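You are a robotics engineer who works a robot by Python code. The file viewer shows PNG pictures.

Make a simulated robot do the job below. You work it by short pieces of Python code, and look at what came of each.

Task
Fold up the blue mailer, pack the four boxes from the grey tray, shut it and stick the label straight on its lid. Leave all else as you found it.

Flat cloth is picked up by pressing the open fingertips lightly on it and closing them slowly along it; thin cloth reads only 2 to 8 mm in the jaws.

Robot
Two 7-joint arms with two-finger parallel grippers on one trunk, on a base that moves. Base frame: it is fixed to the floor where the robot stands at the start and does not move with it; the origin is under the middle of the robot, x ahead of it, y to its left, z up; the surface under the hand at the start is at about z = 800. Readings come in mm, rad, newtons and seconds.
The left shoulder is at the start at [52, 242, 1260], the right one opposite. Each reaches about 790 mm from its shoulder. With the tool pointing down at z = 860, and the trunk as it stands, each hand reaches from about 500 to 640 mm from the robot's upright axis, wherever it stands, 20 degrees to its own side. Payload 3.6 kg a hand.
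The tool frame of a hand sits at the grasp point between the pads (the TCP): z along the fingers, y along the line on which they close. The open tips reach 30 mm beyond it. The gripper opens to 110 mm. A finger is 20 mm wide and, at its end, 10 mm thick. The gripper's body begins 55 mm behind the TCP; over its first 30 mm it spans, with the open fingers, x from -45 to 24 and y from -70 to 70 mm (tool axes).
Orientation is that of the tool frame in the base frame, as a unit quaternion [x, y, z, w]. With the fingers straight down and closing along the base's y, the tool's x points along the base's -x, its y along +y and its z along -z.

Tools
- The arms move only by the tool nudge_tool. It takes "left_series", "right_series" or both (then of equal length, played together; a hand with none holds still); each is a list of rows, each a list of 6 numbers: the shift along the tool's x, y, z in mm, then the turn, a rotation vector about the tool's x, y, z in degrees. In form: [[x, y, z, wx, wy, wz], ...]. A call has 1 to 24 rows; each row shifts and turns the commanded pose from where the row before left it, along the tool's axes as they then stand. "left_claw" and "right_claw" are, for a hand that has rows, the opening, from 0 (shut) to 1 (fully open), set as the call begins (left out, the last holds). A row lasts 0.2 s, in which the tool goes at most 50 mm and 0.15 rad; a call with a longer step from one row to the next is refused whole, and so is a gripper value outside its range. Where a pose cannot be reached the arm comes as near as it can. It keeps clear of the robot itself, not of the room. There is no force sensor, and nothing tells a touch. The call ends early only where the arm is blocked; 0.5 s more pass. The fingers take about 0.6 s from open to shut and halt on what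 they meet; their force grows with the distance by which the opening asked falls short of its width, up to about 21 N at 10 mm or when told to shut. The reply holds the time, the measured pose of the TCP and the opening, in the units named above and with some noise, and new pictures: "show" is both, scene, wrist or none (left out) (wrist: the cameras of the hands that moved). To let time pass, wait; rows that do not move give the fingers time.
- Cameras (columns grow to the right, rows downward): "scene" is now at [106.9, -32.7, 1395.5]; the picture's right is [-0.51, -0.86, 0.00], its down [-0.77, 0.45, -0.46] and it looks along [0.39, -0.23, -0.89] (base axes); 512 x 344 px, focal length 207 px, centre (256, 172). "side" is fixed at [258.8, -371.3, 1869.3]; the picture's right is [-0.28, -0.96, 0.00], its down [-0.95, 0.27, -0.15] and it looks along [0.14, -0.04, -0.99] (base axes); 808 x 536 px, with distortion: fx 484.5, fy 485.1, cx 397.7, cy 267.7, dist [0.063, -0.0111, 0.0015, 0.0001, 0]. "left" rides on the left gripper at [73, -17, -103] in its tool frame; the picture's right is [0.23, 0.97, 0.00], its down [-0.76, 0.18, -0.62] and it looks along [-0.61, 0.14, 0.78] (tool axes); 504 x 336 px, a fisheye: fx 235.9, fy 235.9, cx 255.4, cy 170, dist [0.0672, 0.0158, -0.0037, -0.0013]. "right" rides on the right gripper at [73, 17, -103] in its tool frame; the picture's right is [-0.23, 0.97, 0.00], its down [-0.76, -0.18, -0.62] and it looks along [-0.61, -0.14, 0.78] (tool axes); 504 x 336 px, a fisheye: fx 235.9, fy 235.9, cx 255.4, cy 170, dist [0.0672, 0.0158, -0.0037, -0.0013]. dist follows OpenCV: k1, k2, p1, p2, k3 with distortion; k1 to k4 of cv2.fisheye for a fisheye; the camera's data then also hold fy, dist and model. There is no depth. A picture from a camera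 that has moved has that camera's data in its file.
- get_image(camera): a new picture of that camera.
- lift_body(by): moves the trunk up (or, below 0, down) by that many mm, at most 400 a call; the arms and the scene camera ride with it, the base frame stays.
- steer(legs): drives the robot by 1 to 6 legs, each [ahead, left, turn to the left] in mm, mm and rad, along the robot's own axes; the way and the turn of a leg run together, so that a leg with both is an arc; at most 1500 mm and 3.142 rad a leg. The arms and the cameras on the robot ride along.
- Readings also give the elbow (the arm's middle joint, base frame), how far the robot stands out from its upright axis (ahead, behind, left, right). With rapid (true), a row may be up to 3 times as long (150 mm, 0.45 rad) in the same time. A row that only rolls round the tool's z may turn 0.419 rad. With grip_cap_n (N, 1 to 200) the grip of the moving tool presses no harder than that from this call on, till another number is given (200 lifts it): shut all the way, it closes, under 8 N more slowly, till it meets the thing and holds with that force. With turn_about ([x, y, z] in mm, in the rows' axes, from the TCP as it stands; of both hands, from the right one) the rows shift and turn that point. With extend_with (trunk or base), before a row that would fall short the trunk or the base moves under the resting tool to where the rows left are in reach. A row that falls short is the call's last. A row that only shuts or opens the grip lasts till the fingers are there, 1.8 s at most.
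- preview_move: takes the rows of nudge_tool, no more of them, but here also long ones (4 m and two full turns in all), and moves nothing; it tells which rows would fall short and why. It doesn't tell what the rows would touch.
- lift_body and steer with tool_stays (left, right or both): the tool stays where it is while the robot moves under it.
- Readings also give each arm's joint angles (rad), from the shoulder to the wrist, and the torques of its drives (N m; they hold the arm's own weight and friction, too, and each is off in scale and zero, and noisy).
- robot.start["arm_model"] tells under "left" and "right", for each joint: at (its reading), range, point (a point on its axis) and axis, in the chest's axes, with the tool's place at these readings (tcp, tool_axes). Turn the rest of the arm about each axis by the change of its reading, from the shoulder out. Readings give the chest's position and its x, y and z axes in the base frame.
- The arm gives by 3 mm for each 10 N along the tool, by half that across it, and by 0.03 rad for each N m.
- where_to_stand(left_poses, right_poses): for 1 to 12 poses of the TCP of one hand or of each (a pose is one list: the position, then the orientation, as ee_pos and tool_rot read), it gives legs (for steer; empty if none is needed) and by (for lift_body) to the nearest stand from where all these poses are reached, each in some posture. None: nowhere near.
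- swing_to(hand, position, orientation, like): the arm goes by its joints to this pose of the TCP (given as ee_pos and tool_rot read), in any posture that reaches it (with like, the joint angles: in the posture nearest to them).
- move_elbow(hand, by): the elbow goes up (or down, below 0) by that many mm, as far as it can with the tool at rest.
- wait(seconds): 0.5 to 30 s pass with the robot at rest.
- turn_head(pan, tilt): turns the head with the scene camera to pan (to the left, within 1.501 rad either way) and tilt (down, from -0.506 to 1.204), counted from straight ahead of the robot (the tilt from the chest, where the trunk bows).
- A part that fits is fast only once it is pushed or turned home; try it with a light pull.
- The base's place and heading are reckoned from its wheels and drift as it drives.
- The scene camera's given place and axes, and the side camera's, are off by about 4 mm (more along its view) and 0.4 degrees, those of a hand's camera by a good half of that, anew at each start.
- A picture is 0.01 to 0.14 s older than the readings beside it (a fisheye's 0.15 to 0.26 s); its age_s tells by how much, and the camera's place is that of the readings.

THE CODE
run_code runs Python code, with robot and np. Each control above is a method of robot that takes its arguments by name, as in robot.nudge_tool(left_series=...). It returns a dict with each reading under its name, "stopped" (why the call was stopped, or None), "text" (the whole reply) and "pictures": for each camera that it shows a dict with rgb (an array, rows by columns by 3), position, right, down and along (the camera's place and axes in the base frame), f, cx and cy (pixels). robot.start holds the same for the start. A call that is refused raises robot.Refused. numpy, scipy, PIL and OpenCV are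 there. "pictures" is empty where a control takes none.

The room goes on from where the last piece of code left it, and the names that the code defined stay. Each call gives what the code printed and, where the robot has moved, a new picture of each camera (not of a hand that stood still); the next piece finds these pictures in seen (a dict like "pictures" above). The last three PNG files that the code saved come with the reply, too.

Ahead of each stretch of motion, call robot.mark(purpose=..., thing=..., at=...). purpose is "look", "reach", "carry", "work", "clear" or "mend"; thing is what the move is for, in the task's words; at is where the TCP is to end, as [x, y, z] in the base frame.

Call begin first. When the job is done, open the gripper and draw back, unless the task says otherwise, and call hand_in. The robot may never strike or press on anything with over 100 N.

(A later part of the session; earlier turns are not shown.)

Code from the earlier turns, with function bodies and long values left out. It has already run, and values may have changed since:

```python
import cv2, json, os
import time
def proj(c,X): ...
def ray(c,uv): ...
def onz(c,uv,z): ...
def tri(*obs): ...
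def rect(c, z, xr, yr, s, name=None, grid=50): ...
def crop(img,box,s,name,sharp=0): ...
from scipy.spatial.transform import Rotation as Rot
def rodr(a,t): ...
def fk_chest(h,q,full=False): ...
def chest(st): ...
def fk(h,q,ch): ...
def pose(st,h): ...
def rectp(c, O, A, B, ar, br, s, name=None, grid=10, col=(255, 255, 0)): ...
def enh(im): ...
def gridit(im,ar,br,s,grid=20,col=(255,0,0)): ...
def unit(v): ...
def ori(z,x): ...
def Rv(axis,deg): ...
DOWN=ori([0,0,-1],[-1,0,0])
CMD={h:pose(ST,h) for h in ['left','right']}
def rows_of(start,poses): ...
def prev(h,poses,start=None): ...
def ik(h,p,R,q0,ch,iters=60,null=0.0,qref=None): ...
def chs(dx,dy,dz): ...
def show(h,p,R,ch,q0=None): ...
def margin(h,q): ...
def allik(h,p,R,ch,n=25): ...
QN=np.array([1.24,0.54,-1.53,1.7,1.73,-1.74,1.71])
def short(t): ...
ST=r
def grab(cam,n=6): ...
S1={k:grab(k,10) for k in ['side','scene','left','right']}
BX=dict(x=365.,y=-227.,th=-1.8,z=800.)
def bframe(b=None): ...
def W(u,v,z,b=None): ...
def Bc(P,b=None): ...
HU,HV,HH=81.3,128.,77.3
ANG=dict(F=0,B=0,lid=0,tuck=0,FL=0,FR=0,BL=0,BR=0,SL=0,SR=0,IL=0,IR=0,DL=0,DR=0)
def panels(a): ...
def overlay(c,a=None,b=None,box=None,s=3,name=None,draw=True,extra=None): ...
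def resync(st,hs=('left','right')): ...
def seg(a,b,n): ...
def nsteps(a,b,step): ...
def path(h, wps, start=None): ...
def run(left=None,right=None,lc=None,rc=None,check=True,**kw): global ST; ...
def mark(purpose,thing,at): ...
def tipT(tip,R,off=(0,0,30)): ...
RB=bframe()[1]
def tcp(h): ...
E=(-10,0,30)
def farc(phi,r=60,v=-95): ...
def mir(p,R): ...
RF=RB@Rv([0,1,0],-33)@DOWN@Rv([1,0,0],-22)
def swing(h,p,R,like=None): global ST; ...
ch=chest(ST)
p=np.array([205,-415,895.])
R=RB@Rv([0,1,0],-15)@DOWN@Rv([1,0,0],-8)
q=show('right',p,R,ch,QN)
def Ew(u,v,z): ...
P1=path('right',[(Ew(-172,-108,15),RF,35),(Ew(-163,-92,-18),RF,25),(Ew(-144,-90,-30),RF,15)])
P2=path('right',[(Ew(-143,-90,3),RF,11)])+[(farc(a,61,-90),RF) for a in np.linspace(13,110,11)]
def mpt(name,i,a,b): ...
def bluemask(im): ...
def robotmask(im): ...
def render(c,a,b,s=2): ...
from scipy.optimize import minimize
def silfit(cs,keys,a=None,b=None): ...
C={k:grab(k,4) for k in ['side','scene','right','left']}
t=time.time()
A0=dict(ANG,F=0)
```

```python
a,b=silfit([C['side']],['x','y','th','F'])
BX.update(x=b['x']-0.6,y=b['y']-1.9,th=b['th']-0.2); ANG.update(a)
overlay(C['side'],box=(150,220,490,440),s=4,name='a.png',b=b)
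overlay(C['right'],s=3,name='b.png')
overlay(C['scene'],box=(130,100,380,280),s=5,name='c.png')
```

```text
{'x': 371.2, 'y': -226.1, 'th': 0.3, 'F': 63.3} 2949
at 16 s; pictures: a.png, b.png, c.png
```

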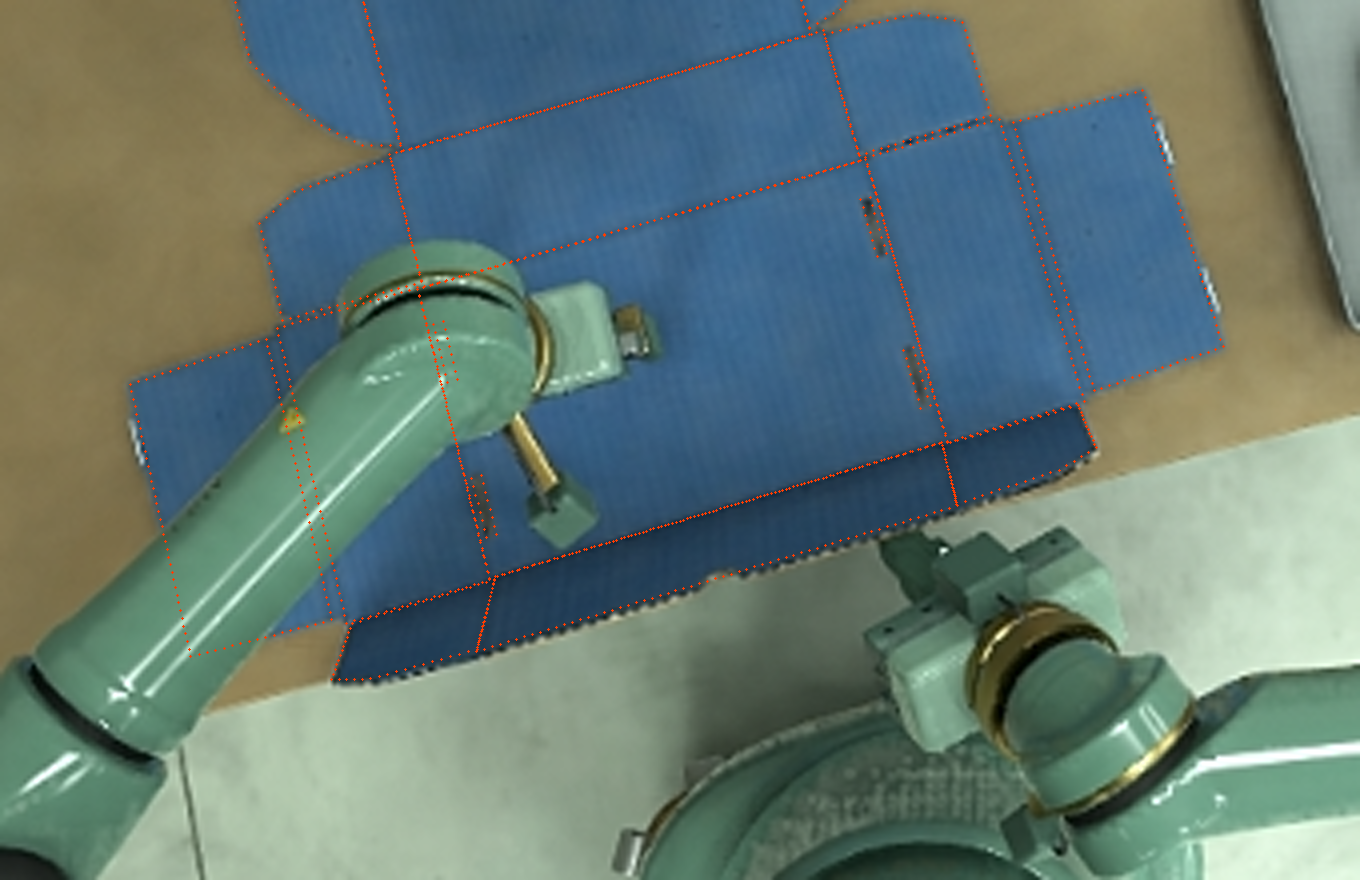

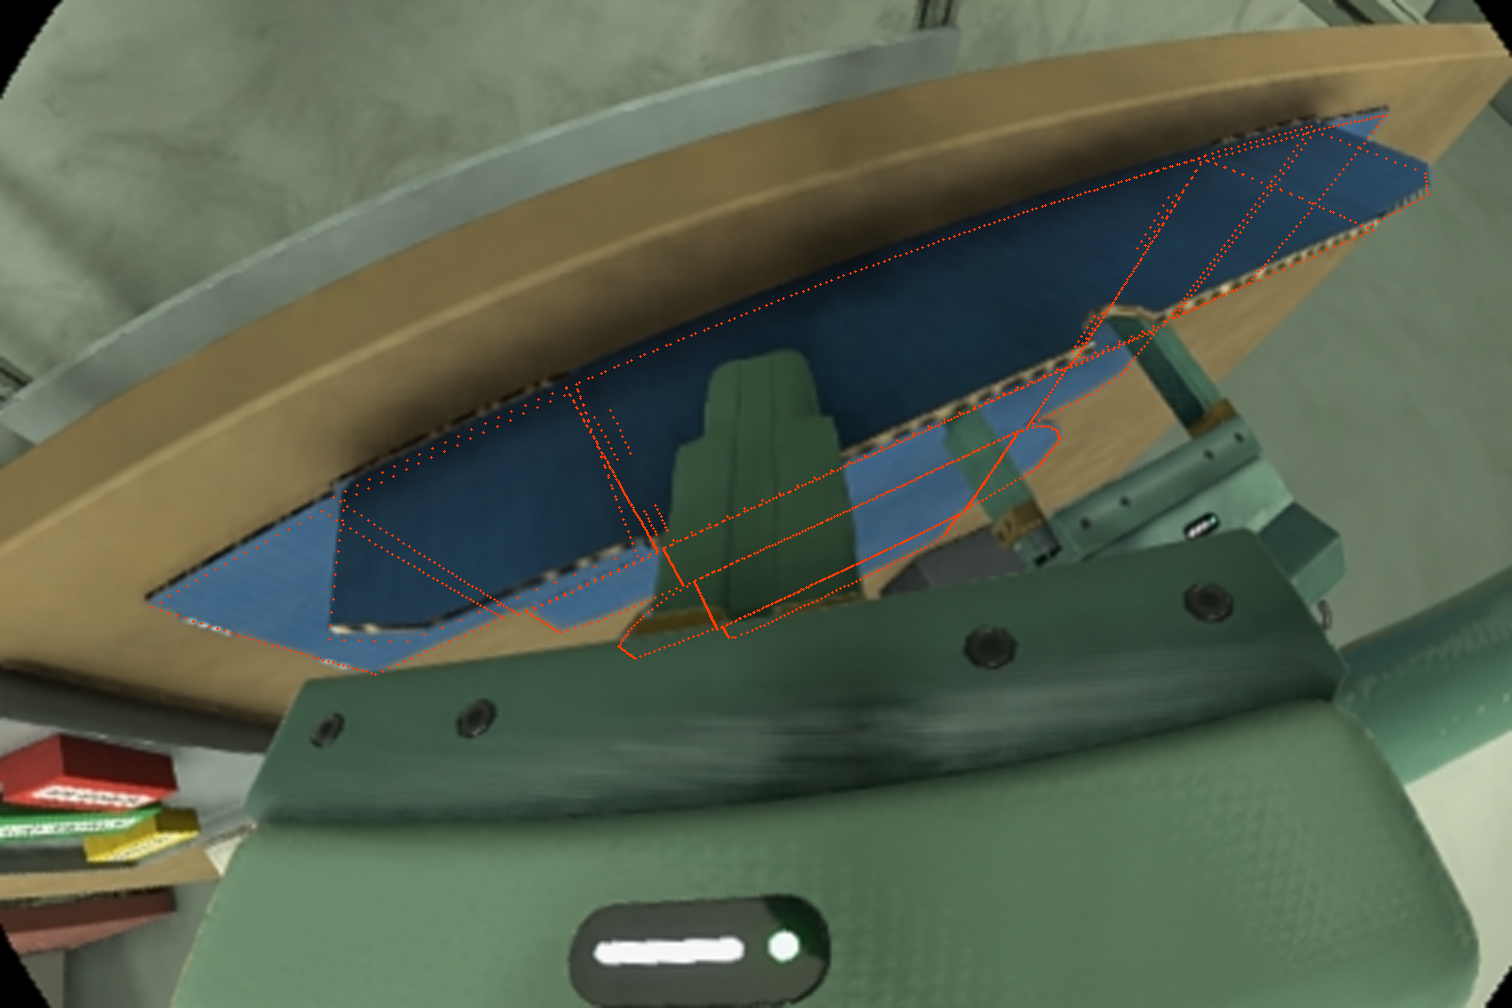

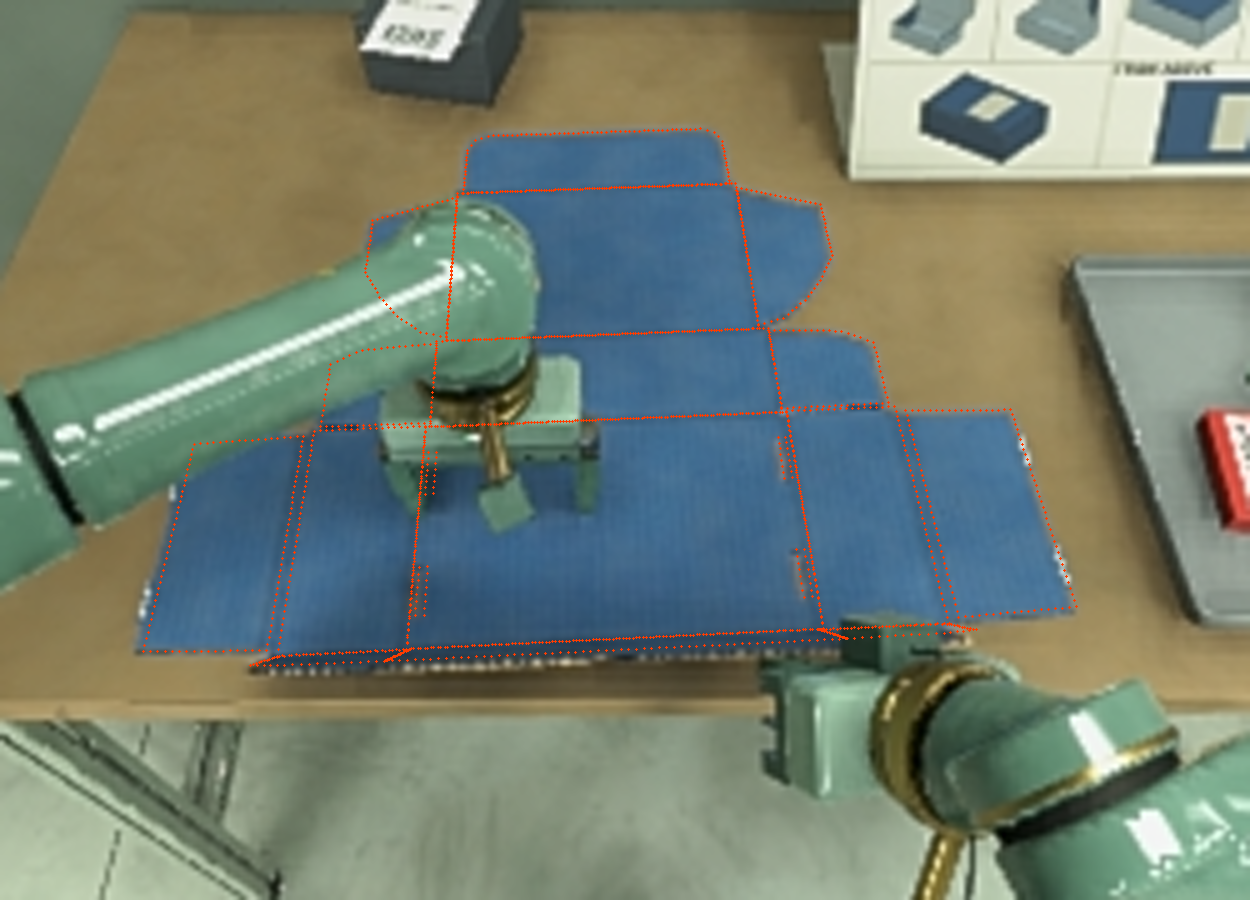

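```python
RB=bframe()[1]; D0=RB@DOWN
run(right=[(farc(a,68,-90),RF) for a in (48,36)])
C={k:grab(k,3) for k in ['side']}
a,b=silfit([C['side']],['x','y','th','F'])
```

```text
right box [-161.6 -101.7   57.8] err [-1.4 -1.2 -0.1] [-0.2 -0.2  0.1] w 0.0 q [ 0.42  0.84 -1.36  2.3   0.3  -1.26  1.81]
{'x': 370.9, 'y': -226.7, 'th': 0.3, 'F': 51.4} 2941
at 16 s; pictures: scene, right, side
```

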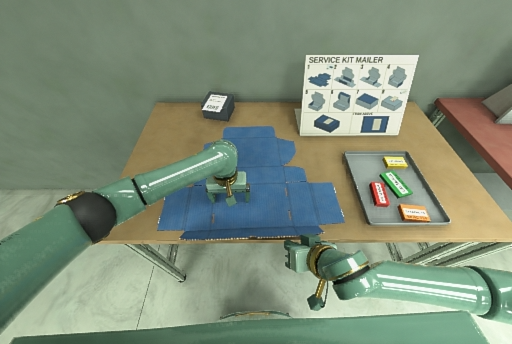

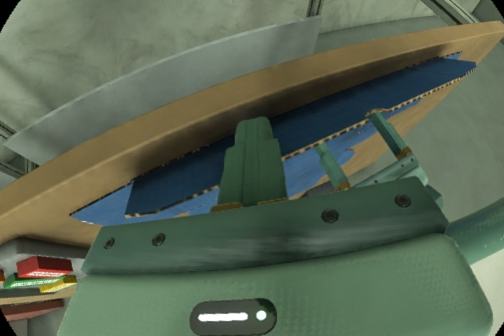

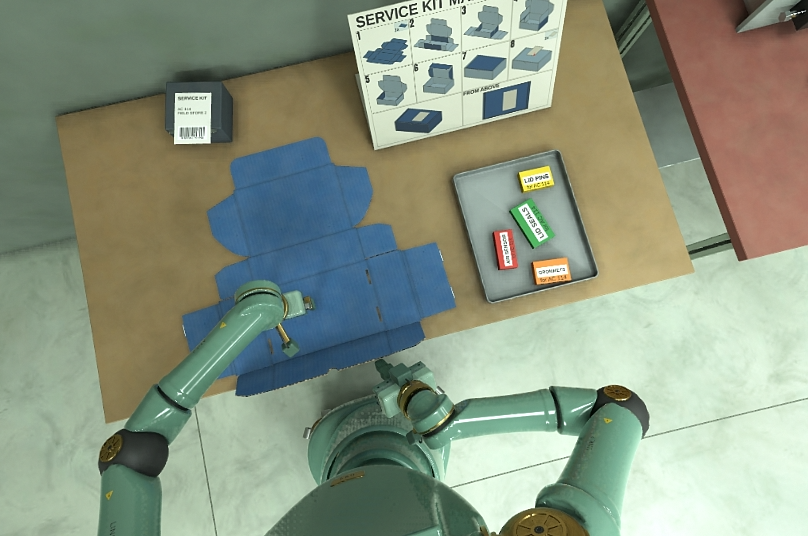

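```python
def farc2(phi,r,v): return (Ew(-HU-r*np.cos(np.radians(phi)),v,r*np.sin(np.radians(phi))),RF)
P=[farc2(44,66,-72),farc2(54,66,-62)]+[farc2(a,66,-60) for a in np.linspace(65,148,9)]
mark('work','blue mailer front wall',P[-1][0])
run(right=P)
C={k:grab(k,3) for k in ['side','scene','right','left']}
ANG['F']=152
overlay(C['side'],box=(150,220,490,440),s=4,name='a.png',b=b)
print(ST['right_joint torques'],ST['left_joint torques'])
```

```text
right box [-52.9 -70.5  59.2] err [-3.7 -0.1  6.3] [ 0.1 -0.3  0. ] w 0.0 q [ 0.64  0.66 -1.28  2.    0.57 -1.18  1.62]
[9.58, 4.46, 4.54, -0.41, -0.83, -0.41, 0.05] [6.12, 0.46, 0.07, -0.06, 0.8, -0.35, -0.33]
at 20 s; pictures: scene, right, side, a.png
```

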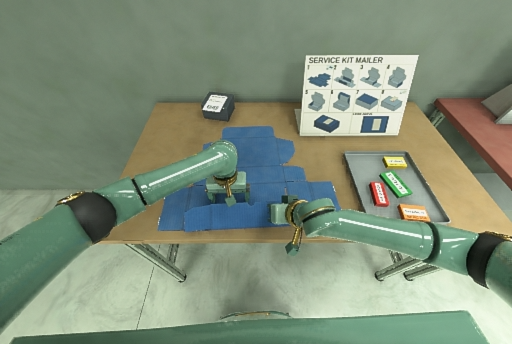

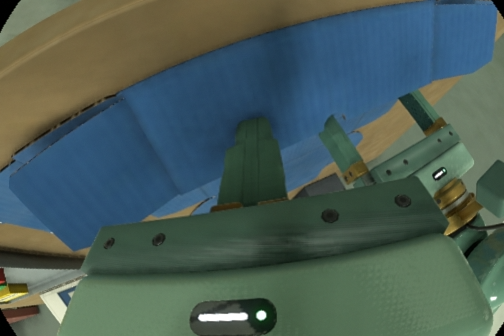

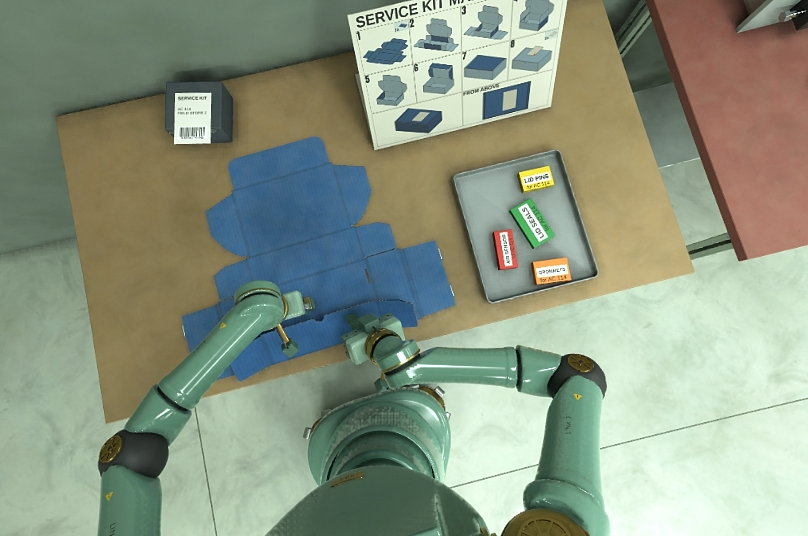

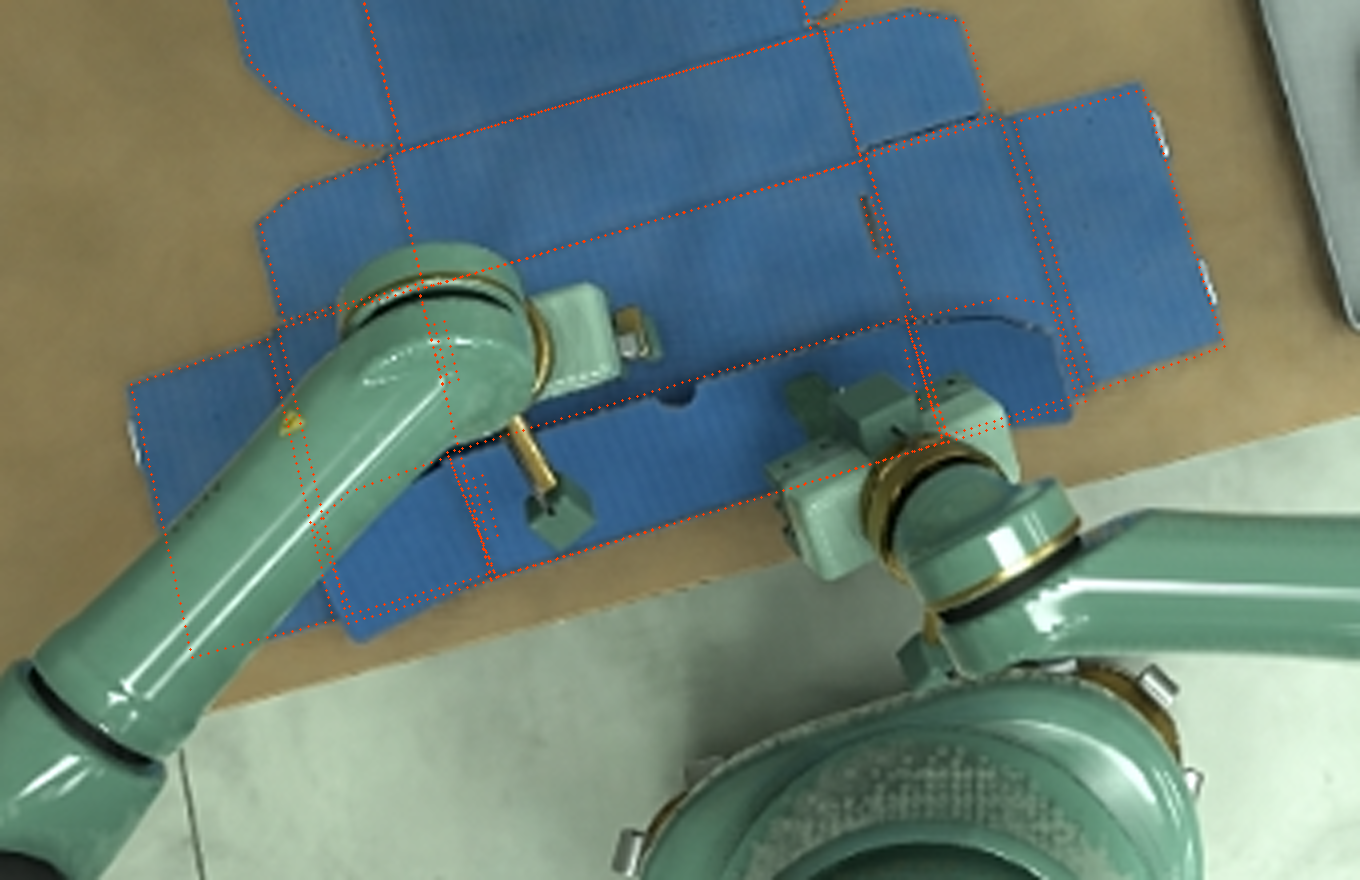

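```python
P=[farc2(a,r_,v) for a,r_,v in [(130,68,-60),(110,70,-62),(90,72,-66),(72,78,-80),(64,90,-100)]]
mark('clear','blue mailer front wall',P[-1][0])
run(right=P)
C={k:grab(k,4) for k in ['side','scene','right','left']}
ANG['F']=85
a,b=silfit([C['side']],['x','y','th'])
BX.update(x=b['x']-0.6,y=b['y']-1.9,th=b['th']-0.2)
a,_=silfit([C['right']],['F','FL','FR']); ANG.update(a)
overlay(C['side'],box=(150,220,490,440),s=4,name='a.png',b=b)
overlay(C['right'],s=3,name='b.png')
overlay(C['scene'],box=(130,100,380,280),s=5,name='c.png')
```

```text
right box [-144.6 -111.8   98.7] err [ 0.  -1.3 -0.1] [-0.2 -0.2 -0. ] w 0.0 q [ 0.51  0.89 -1.32  2.4   0.46 -1.33  1.8 ]
{'x': 372.3, 'y': -226.7, 'th': 0.9} 3276
{'F': 72.2, 'FL': -4.9, 'FR': -6.6} 1303
at 21 s; pictures: scene, right, side, a.png, b.png, c.png
```

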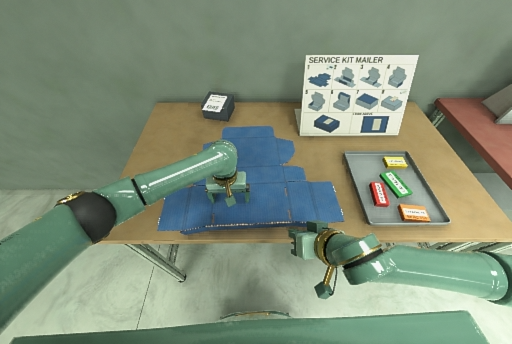

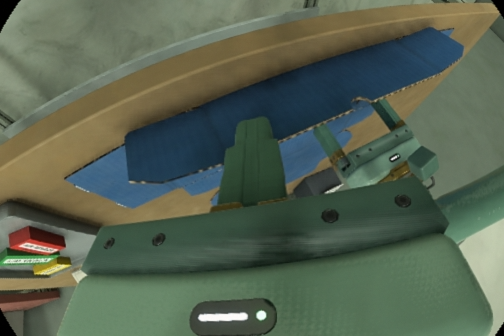

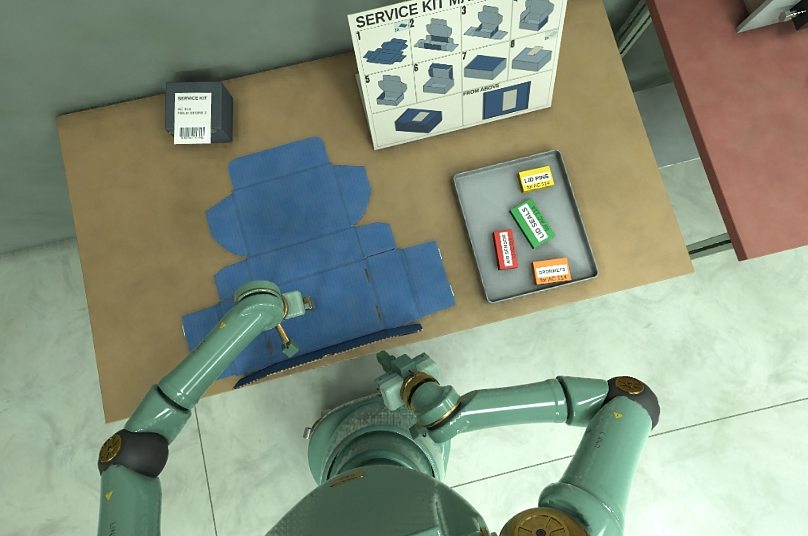

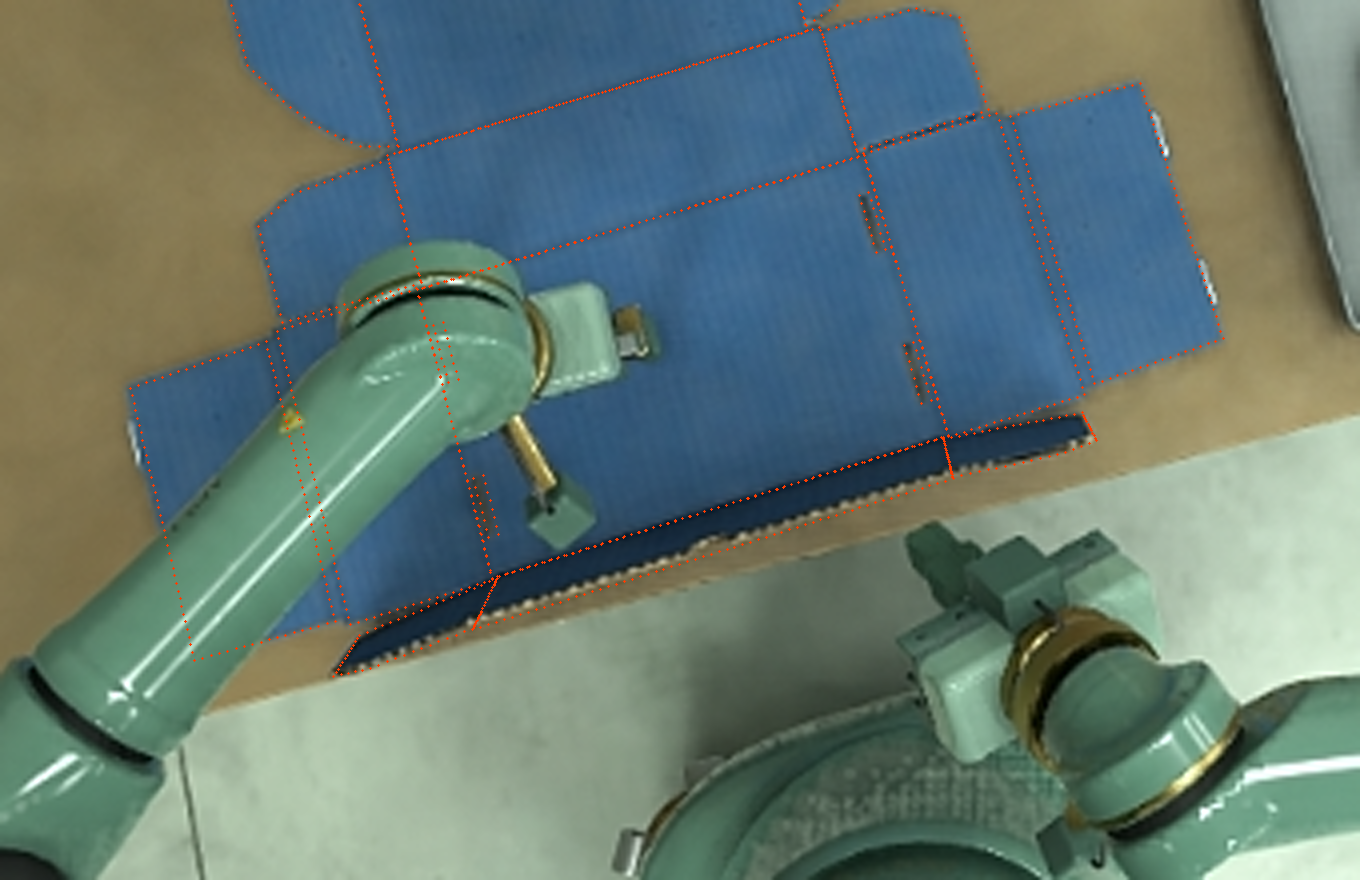

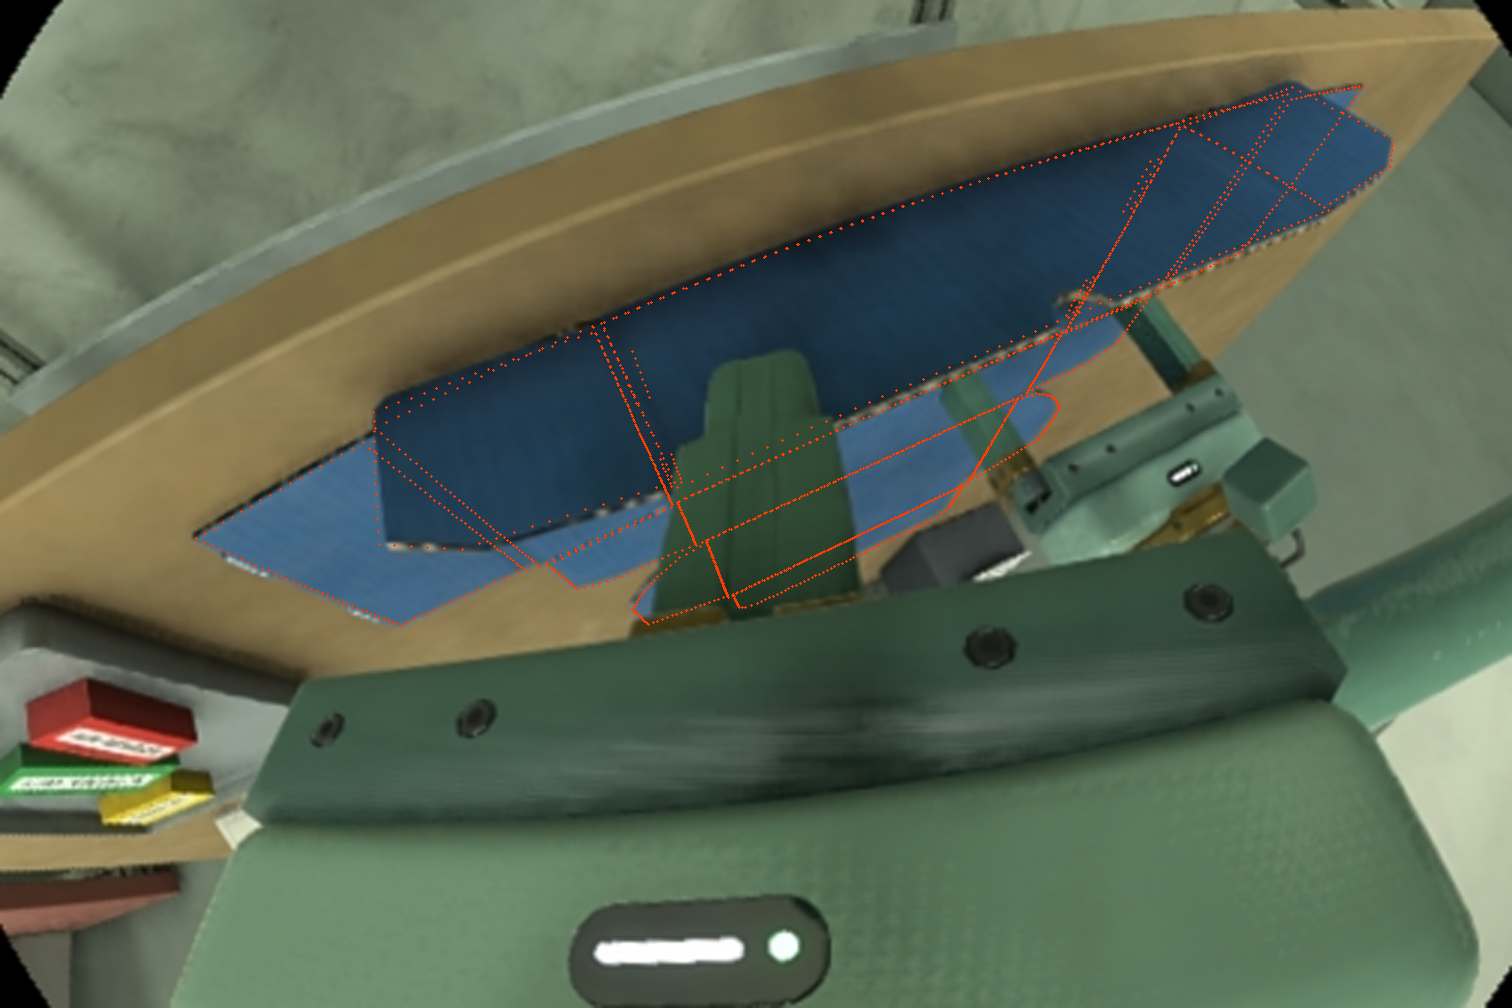

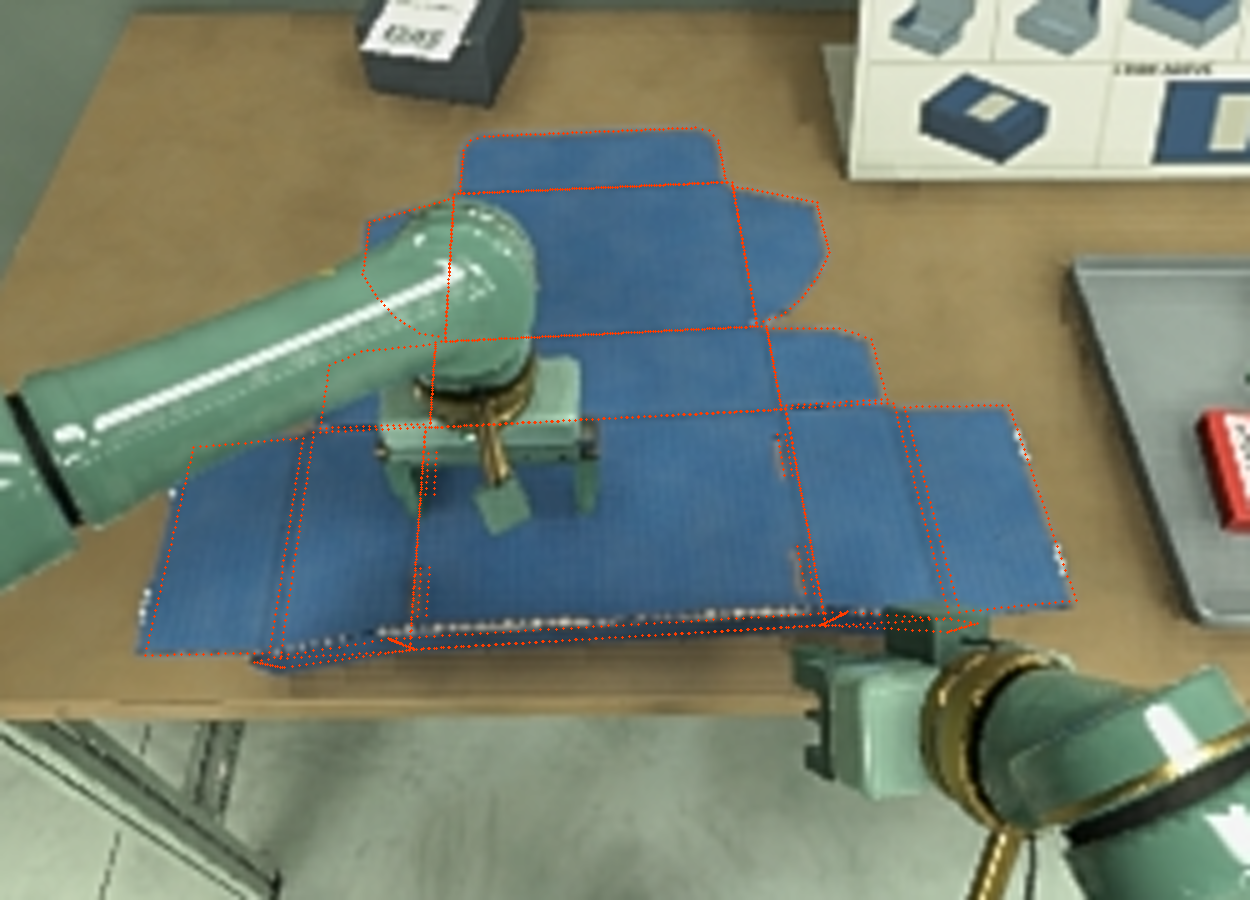

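```python
p,R=pose(ST,'left'); print(p-CMD['left'][0],np.degrees(Rot.from_matrix(R@CMD['left'][1].T).as_rotvec()),ST['left_joint torques'],Bc(p))
a,_=silfit([C['side']],['F','FL','FR'],b=b); ANG.update(a)
crop(C['right']['rgb'],(50,90,300,230),6,'a.png')
crop(C['left']['rgb'],(0,0,504,336),3,'b.png')
```

```text
[0.11111566 0.16275596 8.2       ] [-0.00539939 -0.34370728  0.42496602] [7.05, 1.05, 0.22, -0.35, 0.2, -0.29, -0.31] [16.58370524 71.87102766 32.2       ]
{'F': 79.2, 'FL': -9.4, 'FR': -9.7} 2944
at 21 s; pictures: a.png, b.png
```

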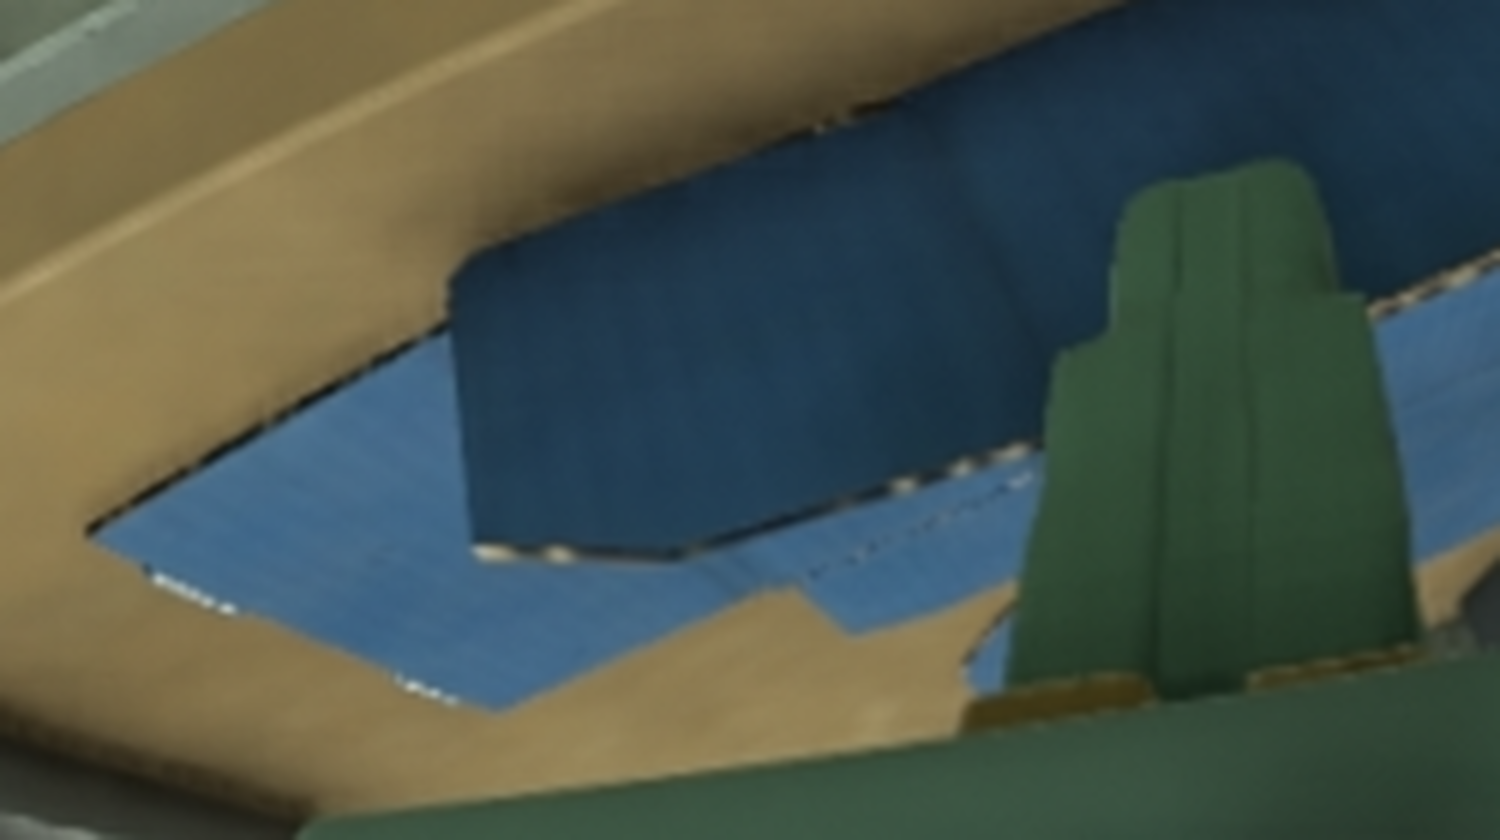

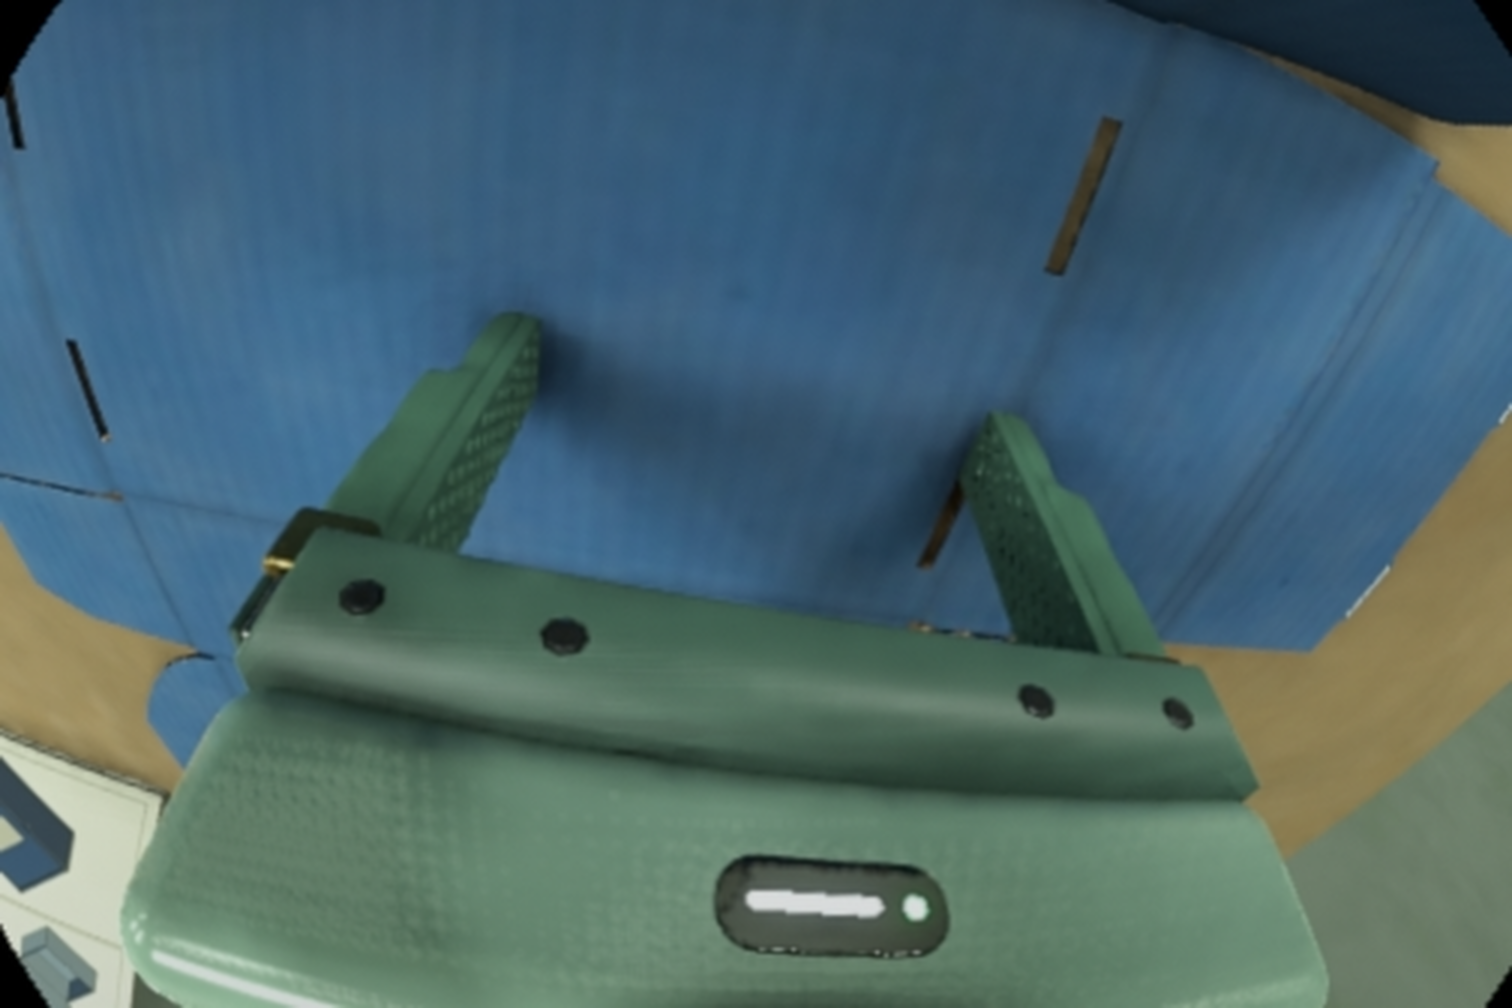

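```python
ANG.update(F=77,FL=-9,FR=-9)
RB=bframe()[1]; D0=RB@DOWN
def RU(deg): return RB@Rv([1,0,0],deg)@RB.T      # turn about box u
def RVv(deg): return RB@Rv([0,1,0],deg)@RB.T     # turn about box v
def fear(s,eps,F,r=60,z=30,gap=0):
    e=np.radians(eps); f=np.radians(F)
    n=r*np.sin(e); h=(z-n*np.cos(f))/np.sin(f)
    c=np.array([-HU-h*np.cos(f)+n*np.sin(f), s*(125+r*np.cos(e))])
    m=np.array([np.cos(e),-s*np.sin(e)]); c=c-m*(1+gap+9.5*(abs(m[0])+abs(m[1])))
    return W(c[0],c[1],z)
RE=RU(8)@D0; RE1=RVv(-13)@RE
def fearpose(s,eps,R,**k): return (tipT(fear(s,eps,77-8*np.clip((eps-100)/50,0,1),**k),R),R)
mark('reach','blue mailer right front ear',fearpose(-1,-9,RE1)[0])
P=path('right',[(tipT(W(-128,-172,45),RE1),RE1,30)])
run(right=P)
Rs=lambda e: RVv(-13*np.clip(1-e/100,0,1))@RE
P=[fearpose(-1,e,Rs(e),r=57) for e in np.linspace(-12,150,15)]
mark('work','blue mailer right front ear',P[-1][0])
run(right=P)
C={k:grab(k,3) for k in ['side','scene','right','left']}
overlay(C['right'],a=dict(ANG,F=69,FR=150),s=3,name='a.png')
overlay(C['left'],a=dict(ANG,F=69,FR=150),s=3,name='b.png')
```

```text
right box [-135.3 -176.6   73.7] err [-0.6 -0.4 -0.2] [-0.1 -0.2  0.2] w 0.0 q [ 0.69  0.94 -1.29  2.26  1.11 -1.56  1.72]
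right box [-51.1 -87.   60.1] err [-0.9 -0.2  0.4] [-0.2 -0.2  0. ] w 0.0 q [ 0.94  0.52 -1.32  1.74  1.51 -1.69  1.64]
at 26 s; pictures: scene, right, side, a.png, b.png
```

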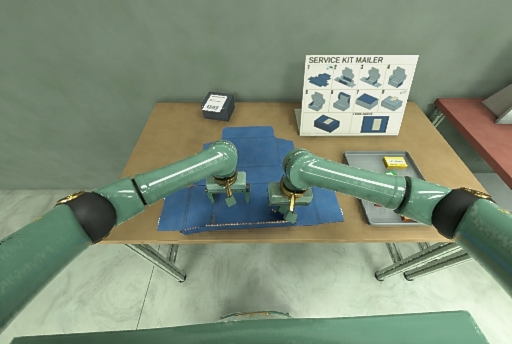

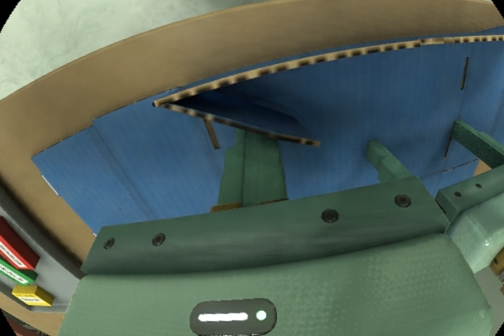

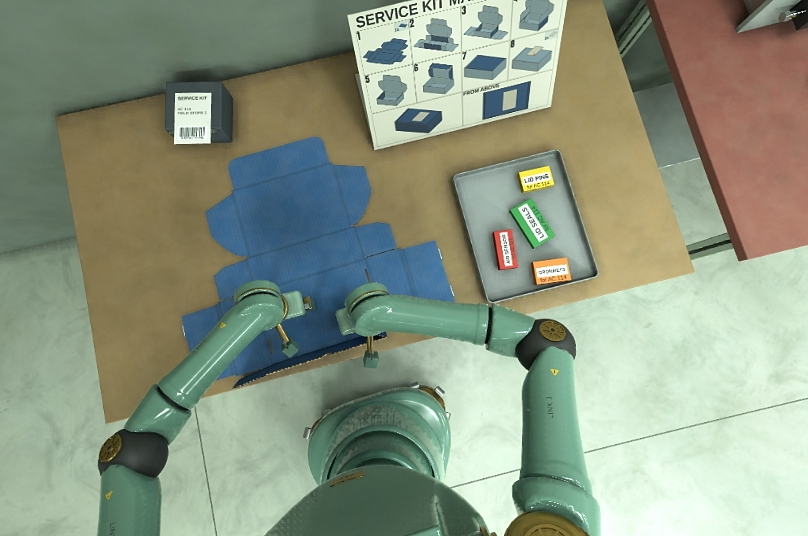

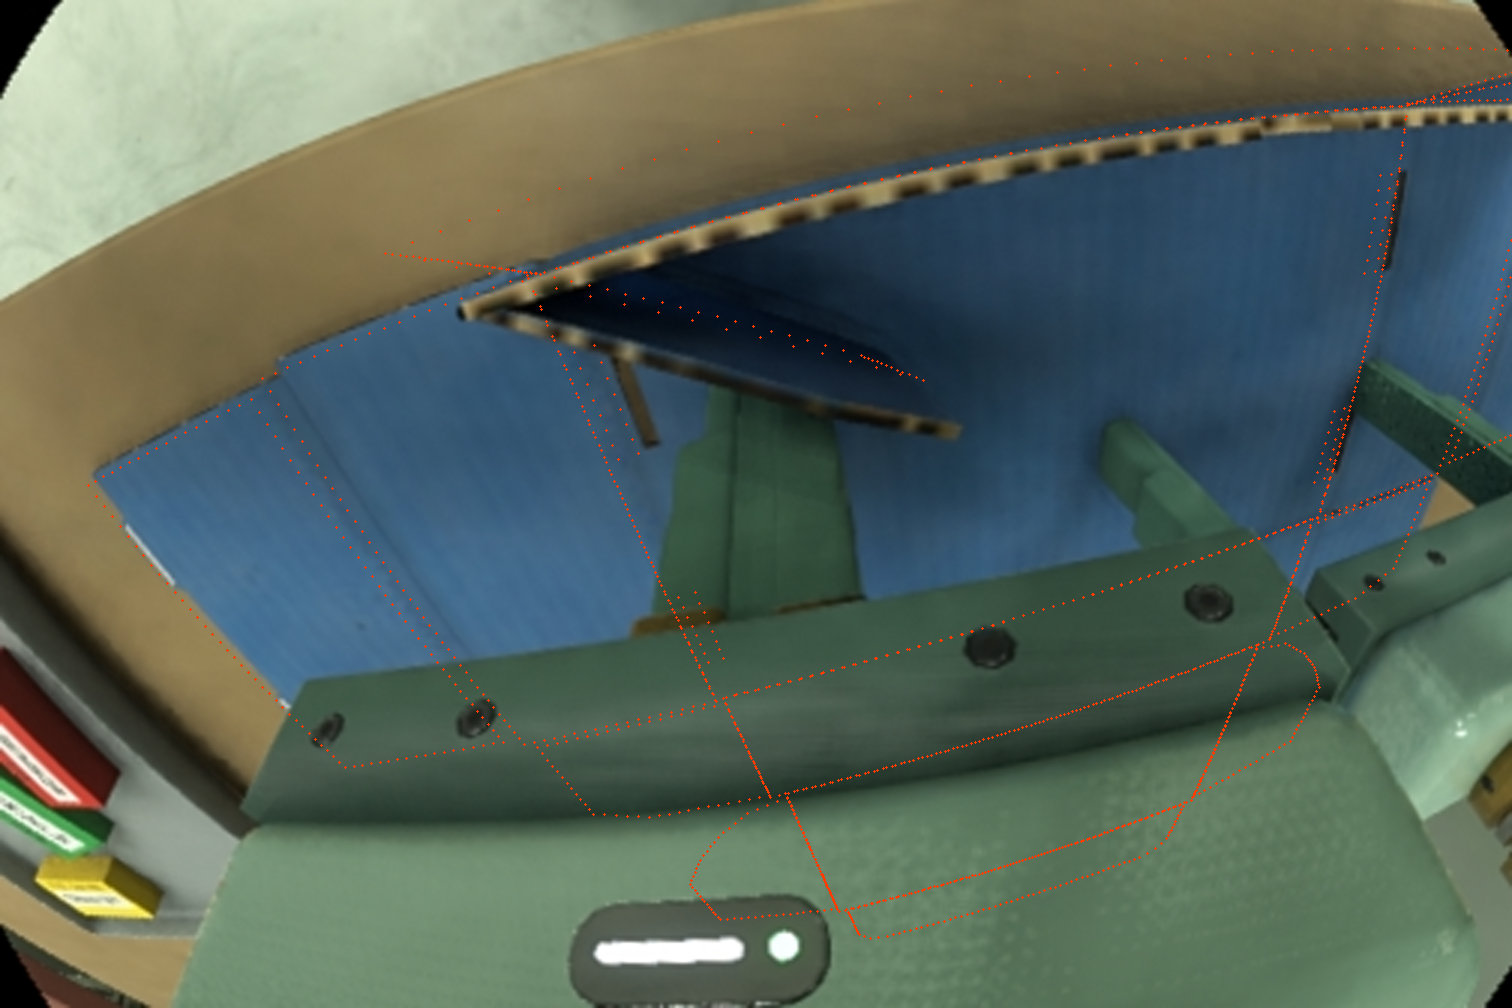

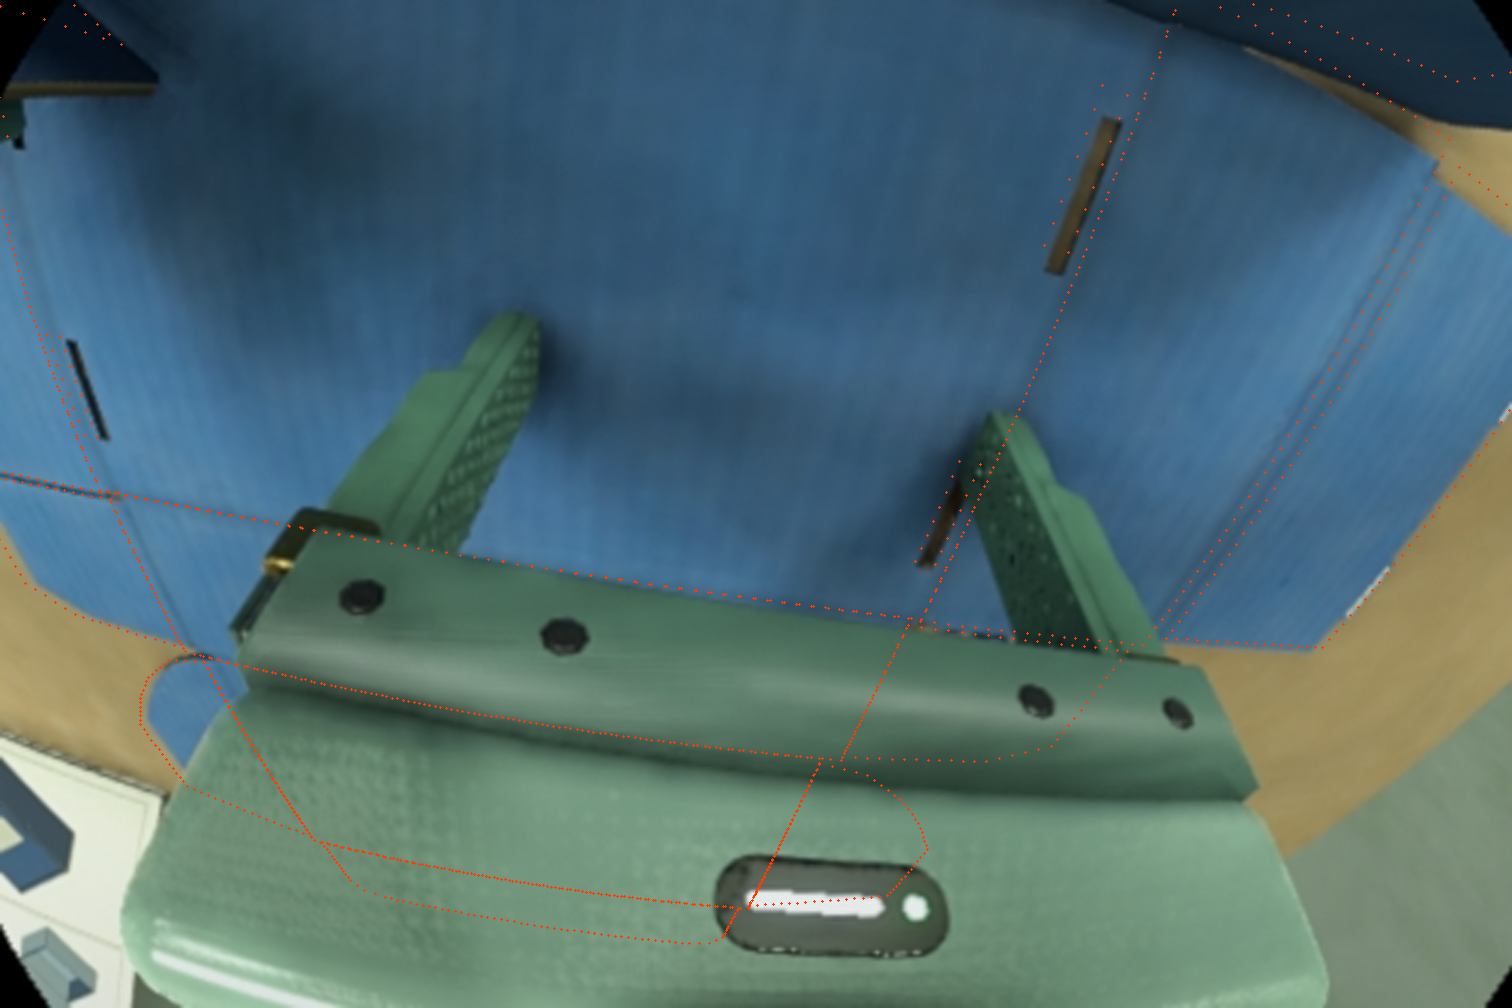

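```python
P=[fearpose(-1,158,RE,r=57)]*2+[fearpose(-1,e,RE,r=r_) for e,r_ in [(135,57),(112,58),(90,62),(68,72)]]
run(right=P)
OP=70.
RS=RU(2.8)@D0
def padT(u,v,z,R,side,op): return tipT(W(u,v,z),R,(0,side*op/2,30))
mark('reach','blue mailer right back ear',padT(113,-207,-1,RS,-1,OP))
P=path('right',[(padT(60,-205,28,RS,-1,OP),RS,30),(padT(113,-208,10,RS,-1,OP),RS,25),(padT(113,-207,-1,RS,-1,OP),RS,4)])
run(right=P,rc=OP/110)
print(Bc(CMD['right'][0]),Bc(tcp('right')))
C={k:grab(k,5) for k in ['side','scene','right','left']}
overlay(C['right'],a=dict(ANG,FR=75),s=3,name='a.png')
crop(C['right']['rgb'],(130,100,260,200),10,'b.png')
```

```text
right box [ -25.9 -169.3   59.4] err [-1.1 -0.8 -0.3] [-0.1 -0.2  0.2] w 0.0 q [ 0.92  0.7  -1.25  1.71  1.57 -1.61  1.4 ]
right box [ 111.9 -174.6   31.1] err [-1.1 -1.1  0.4] [-0.2 -0.1  0.3] w 69.7 q [ 1.09  0.27 -1.2   0.8   1.55 -1.56  0.93]
[ 113.         -173.50727829   30.67392606] [ 113.14742324 -174.57060027   31.68948333]
at 30 s; pictures: scene, right, side, a.png, b.png
```

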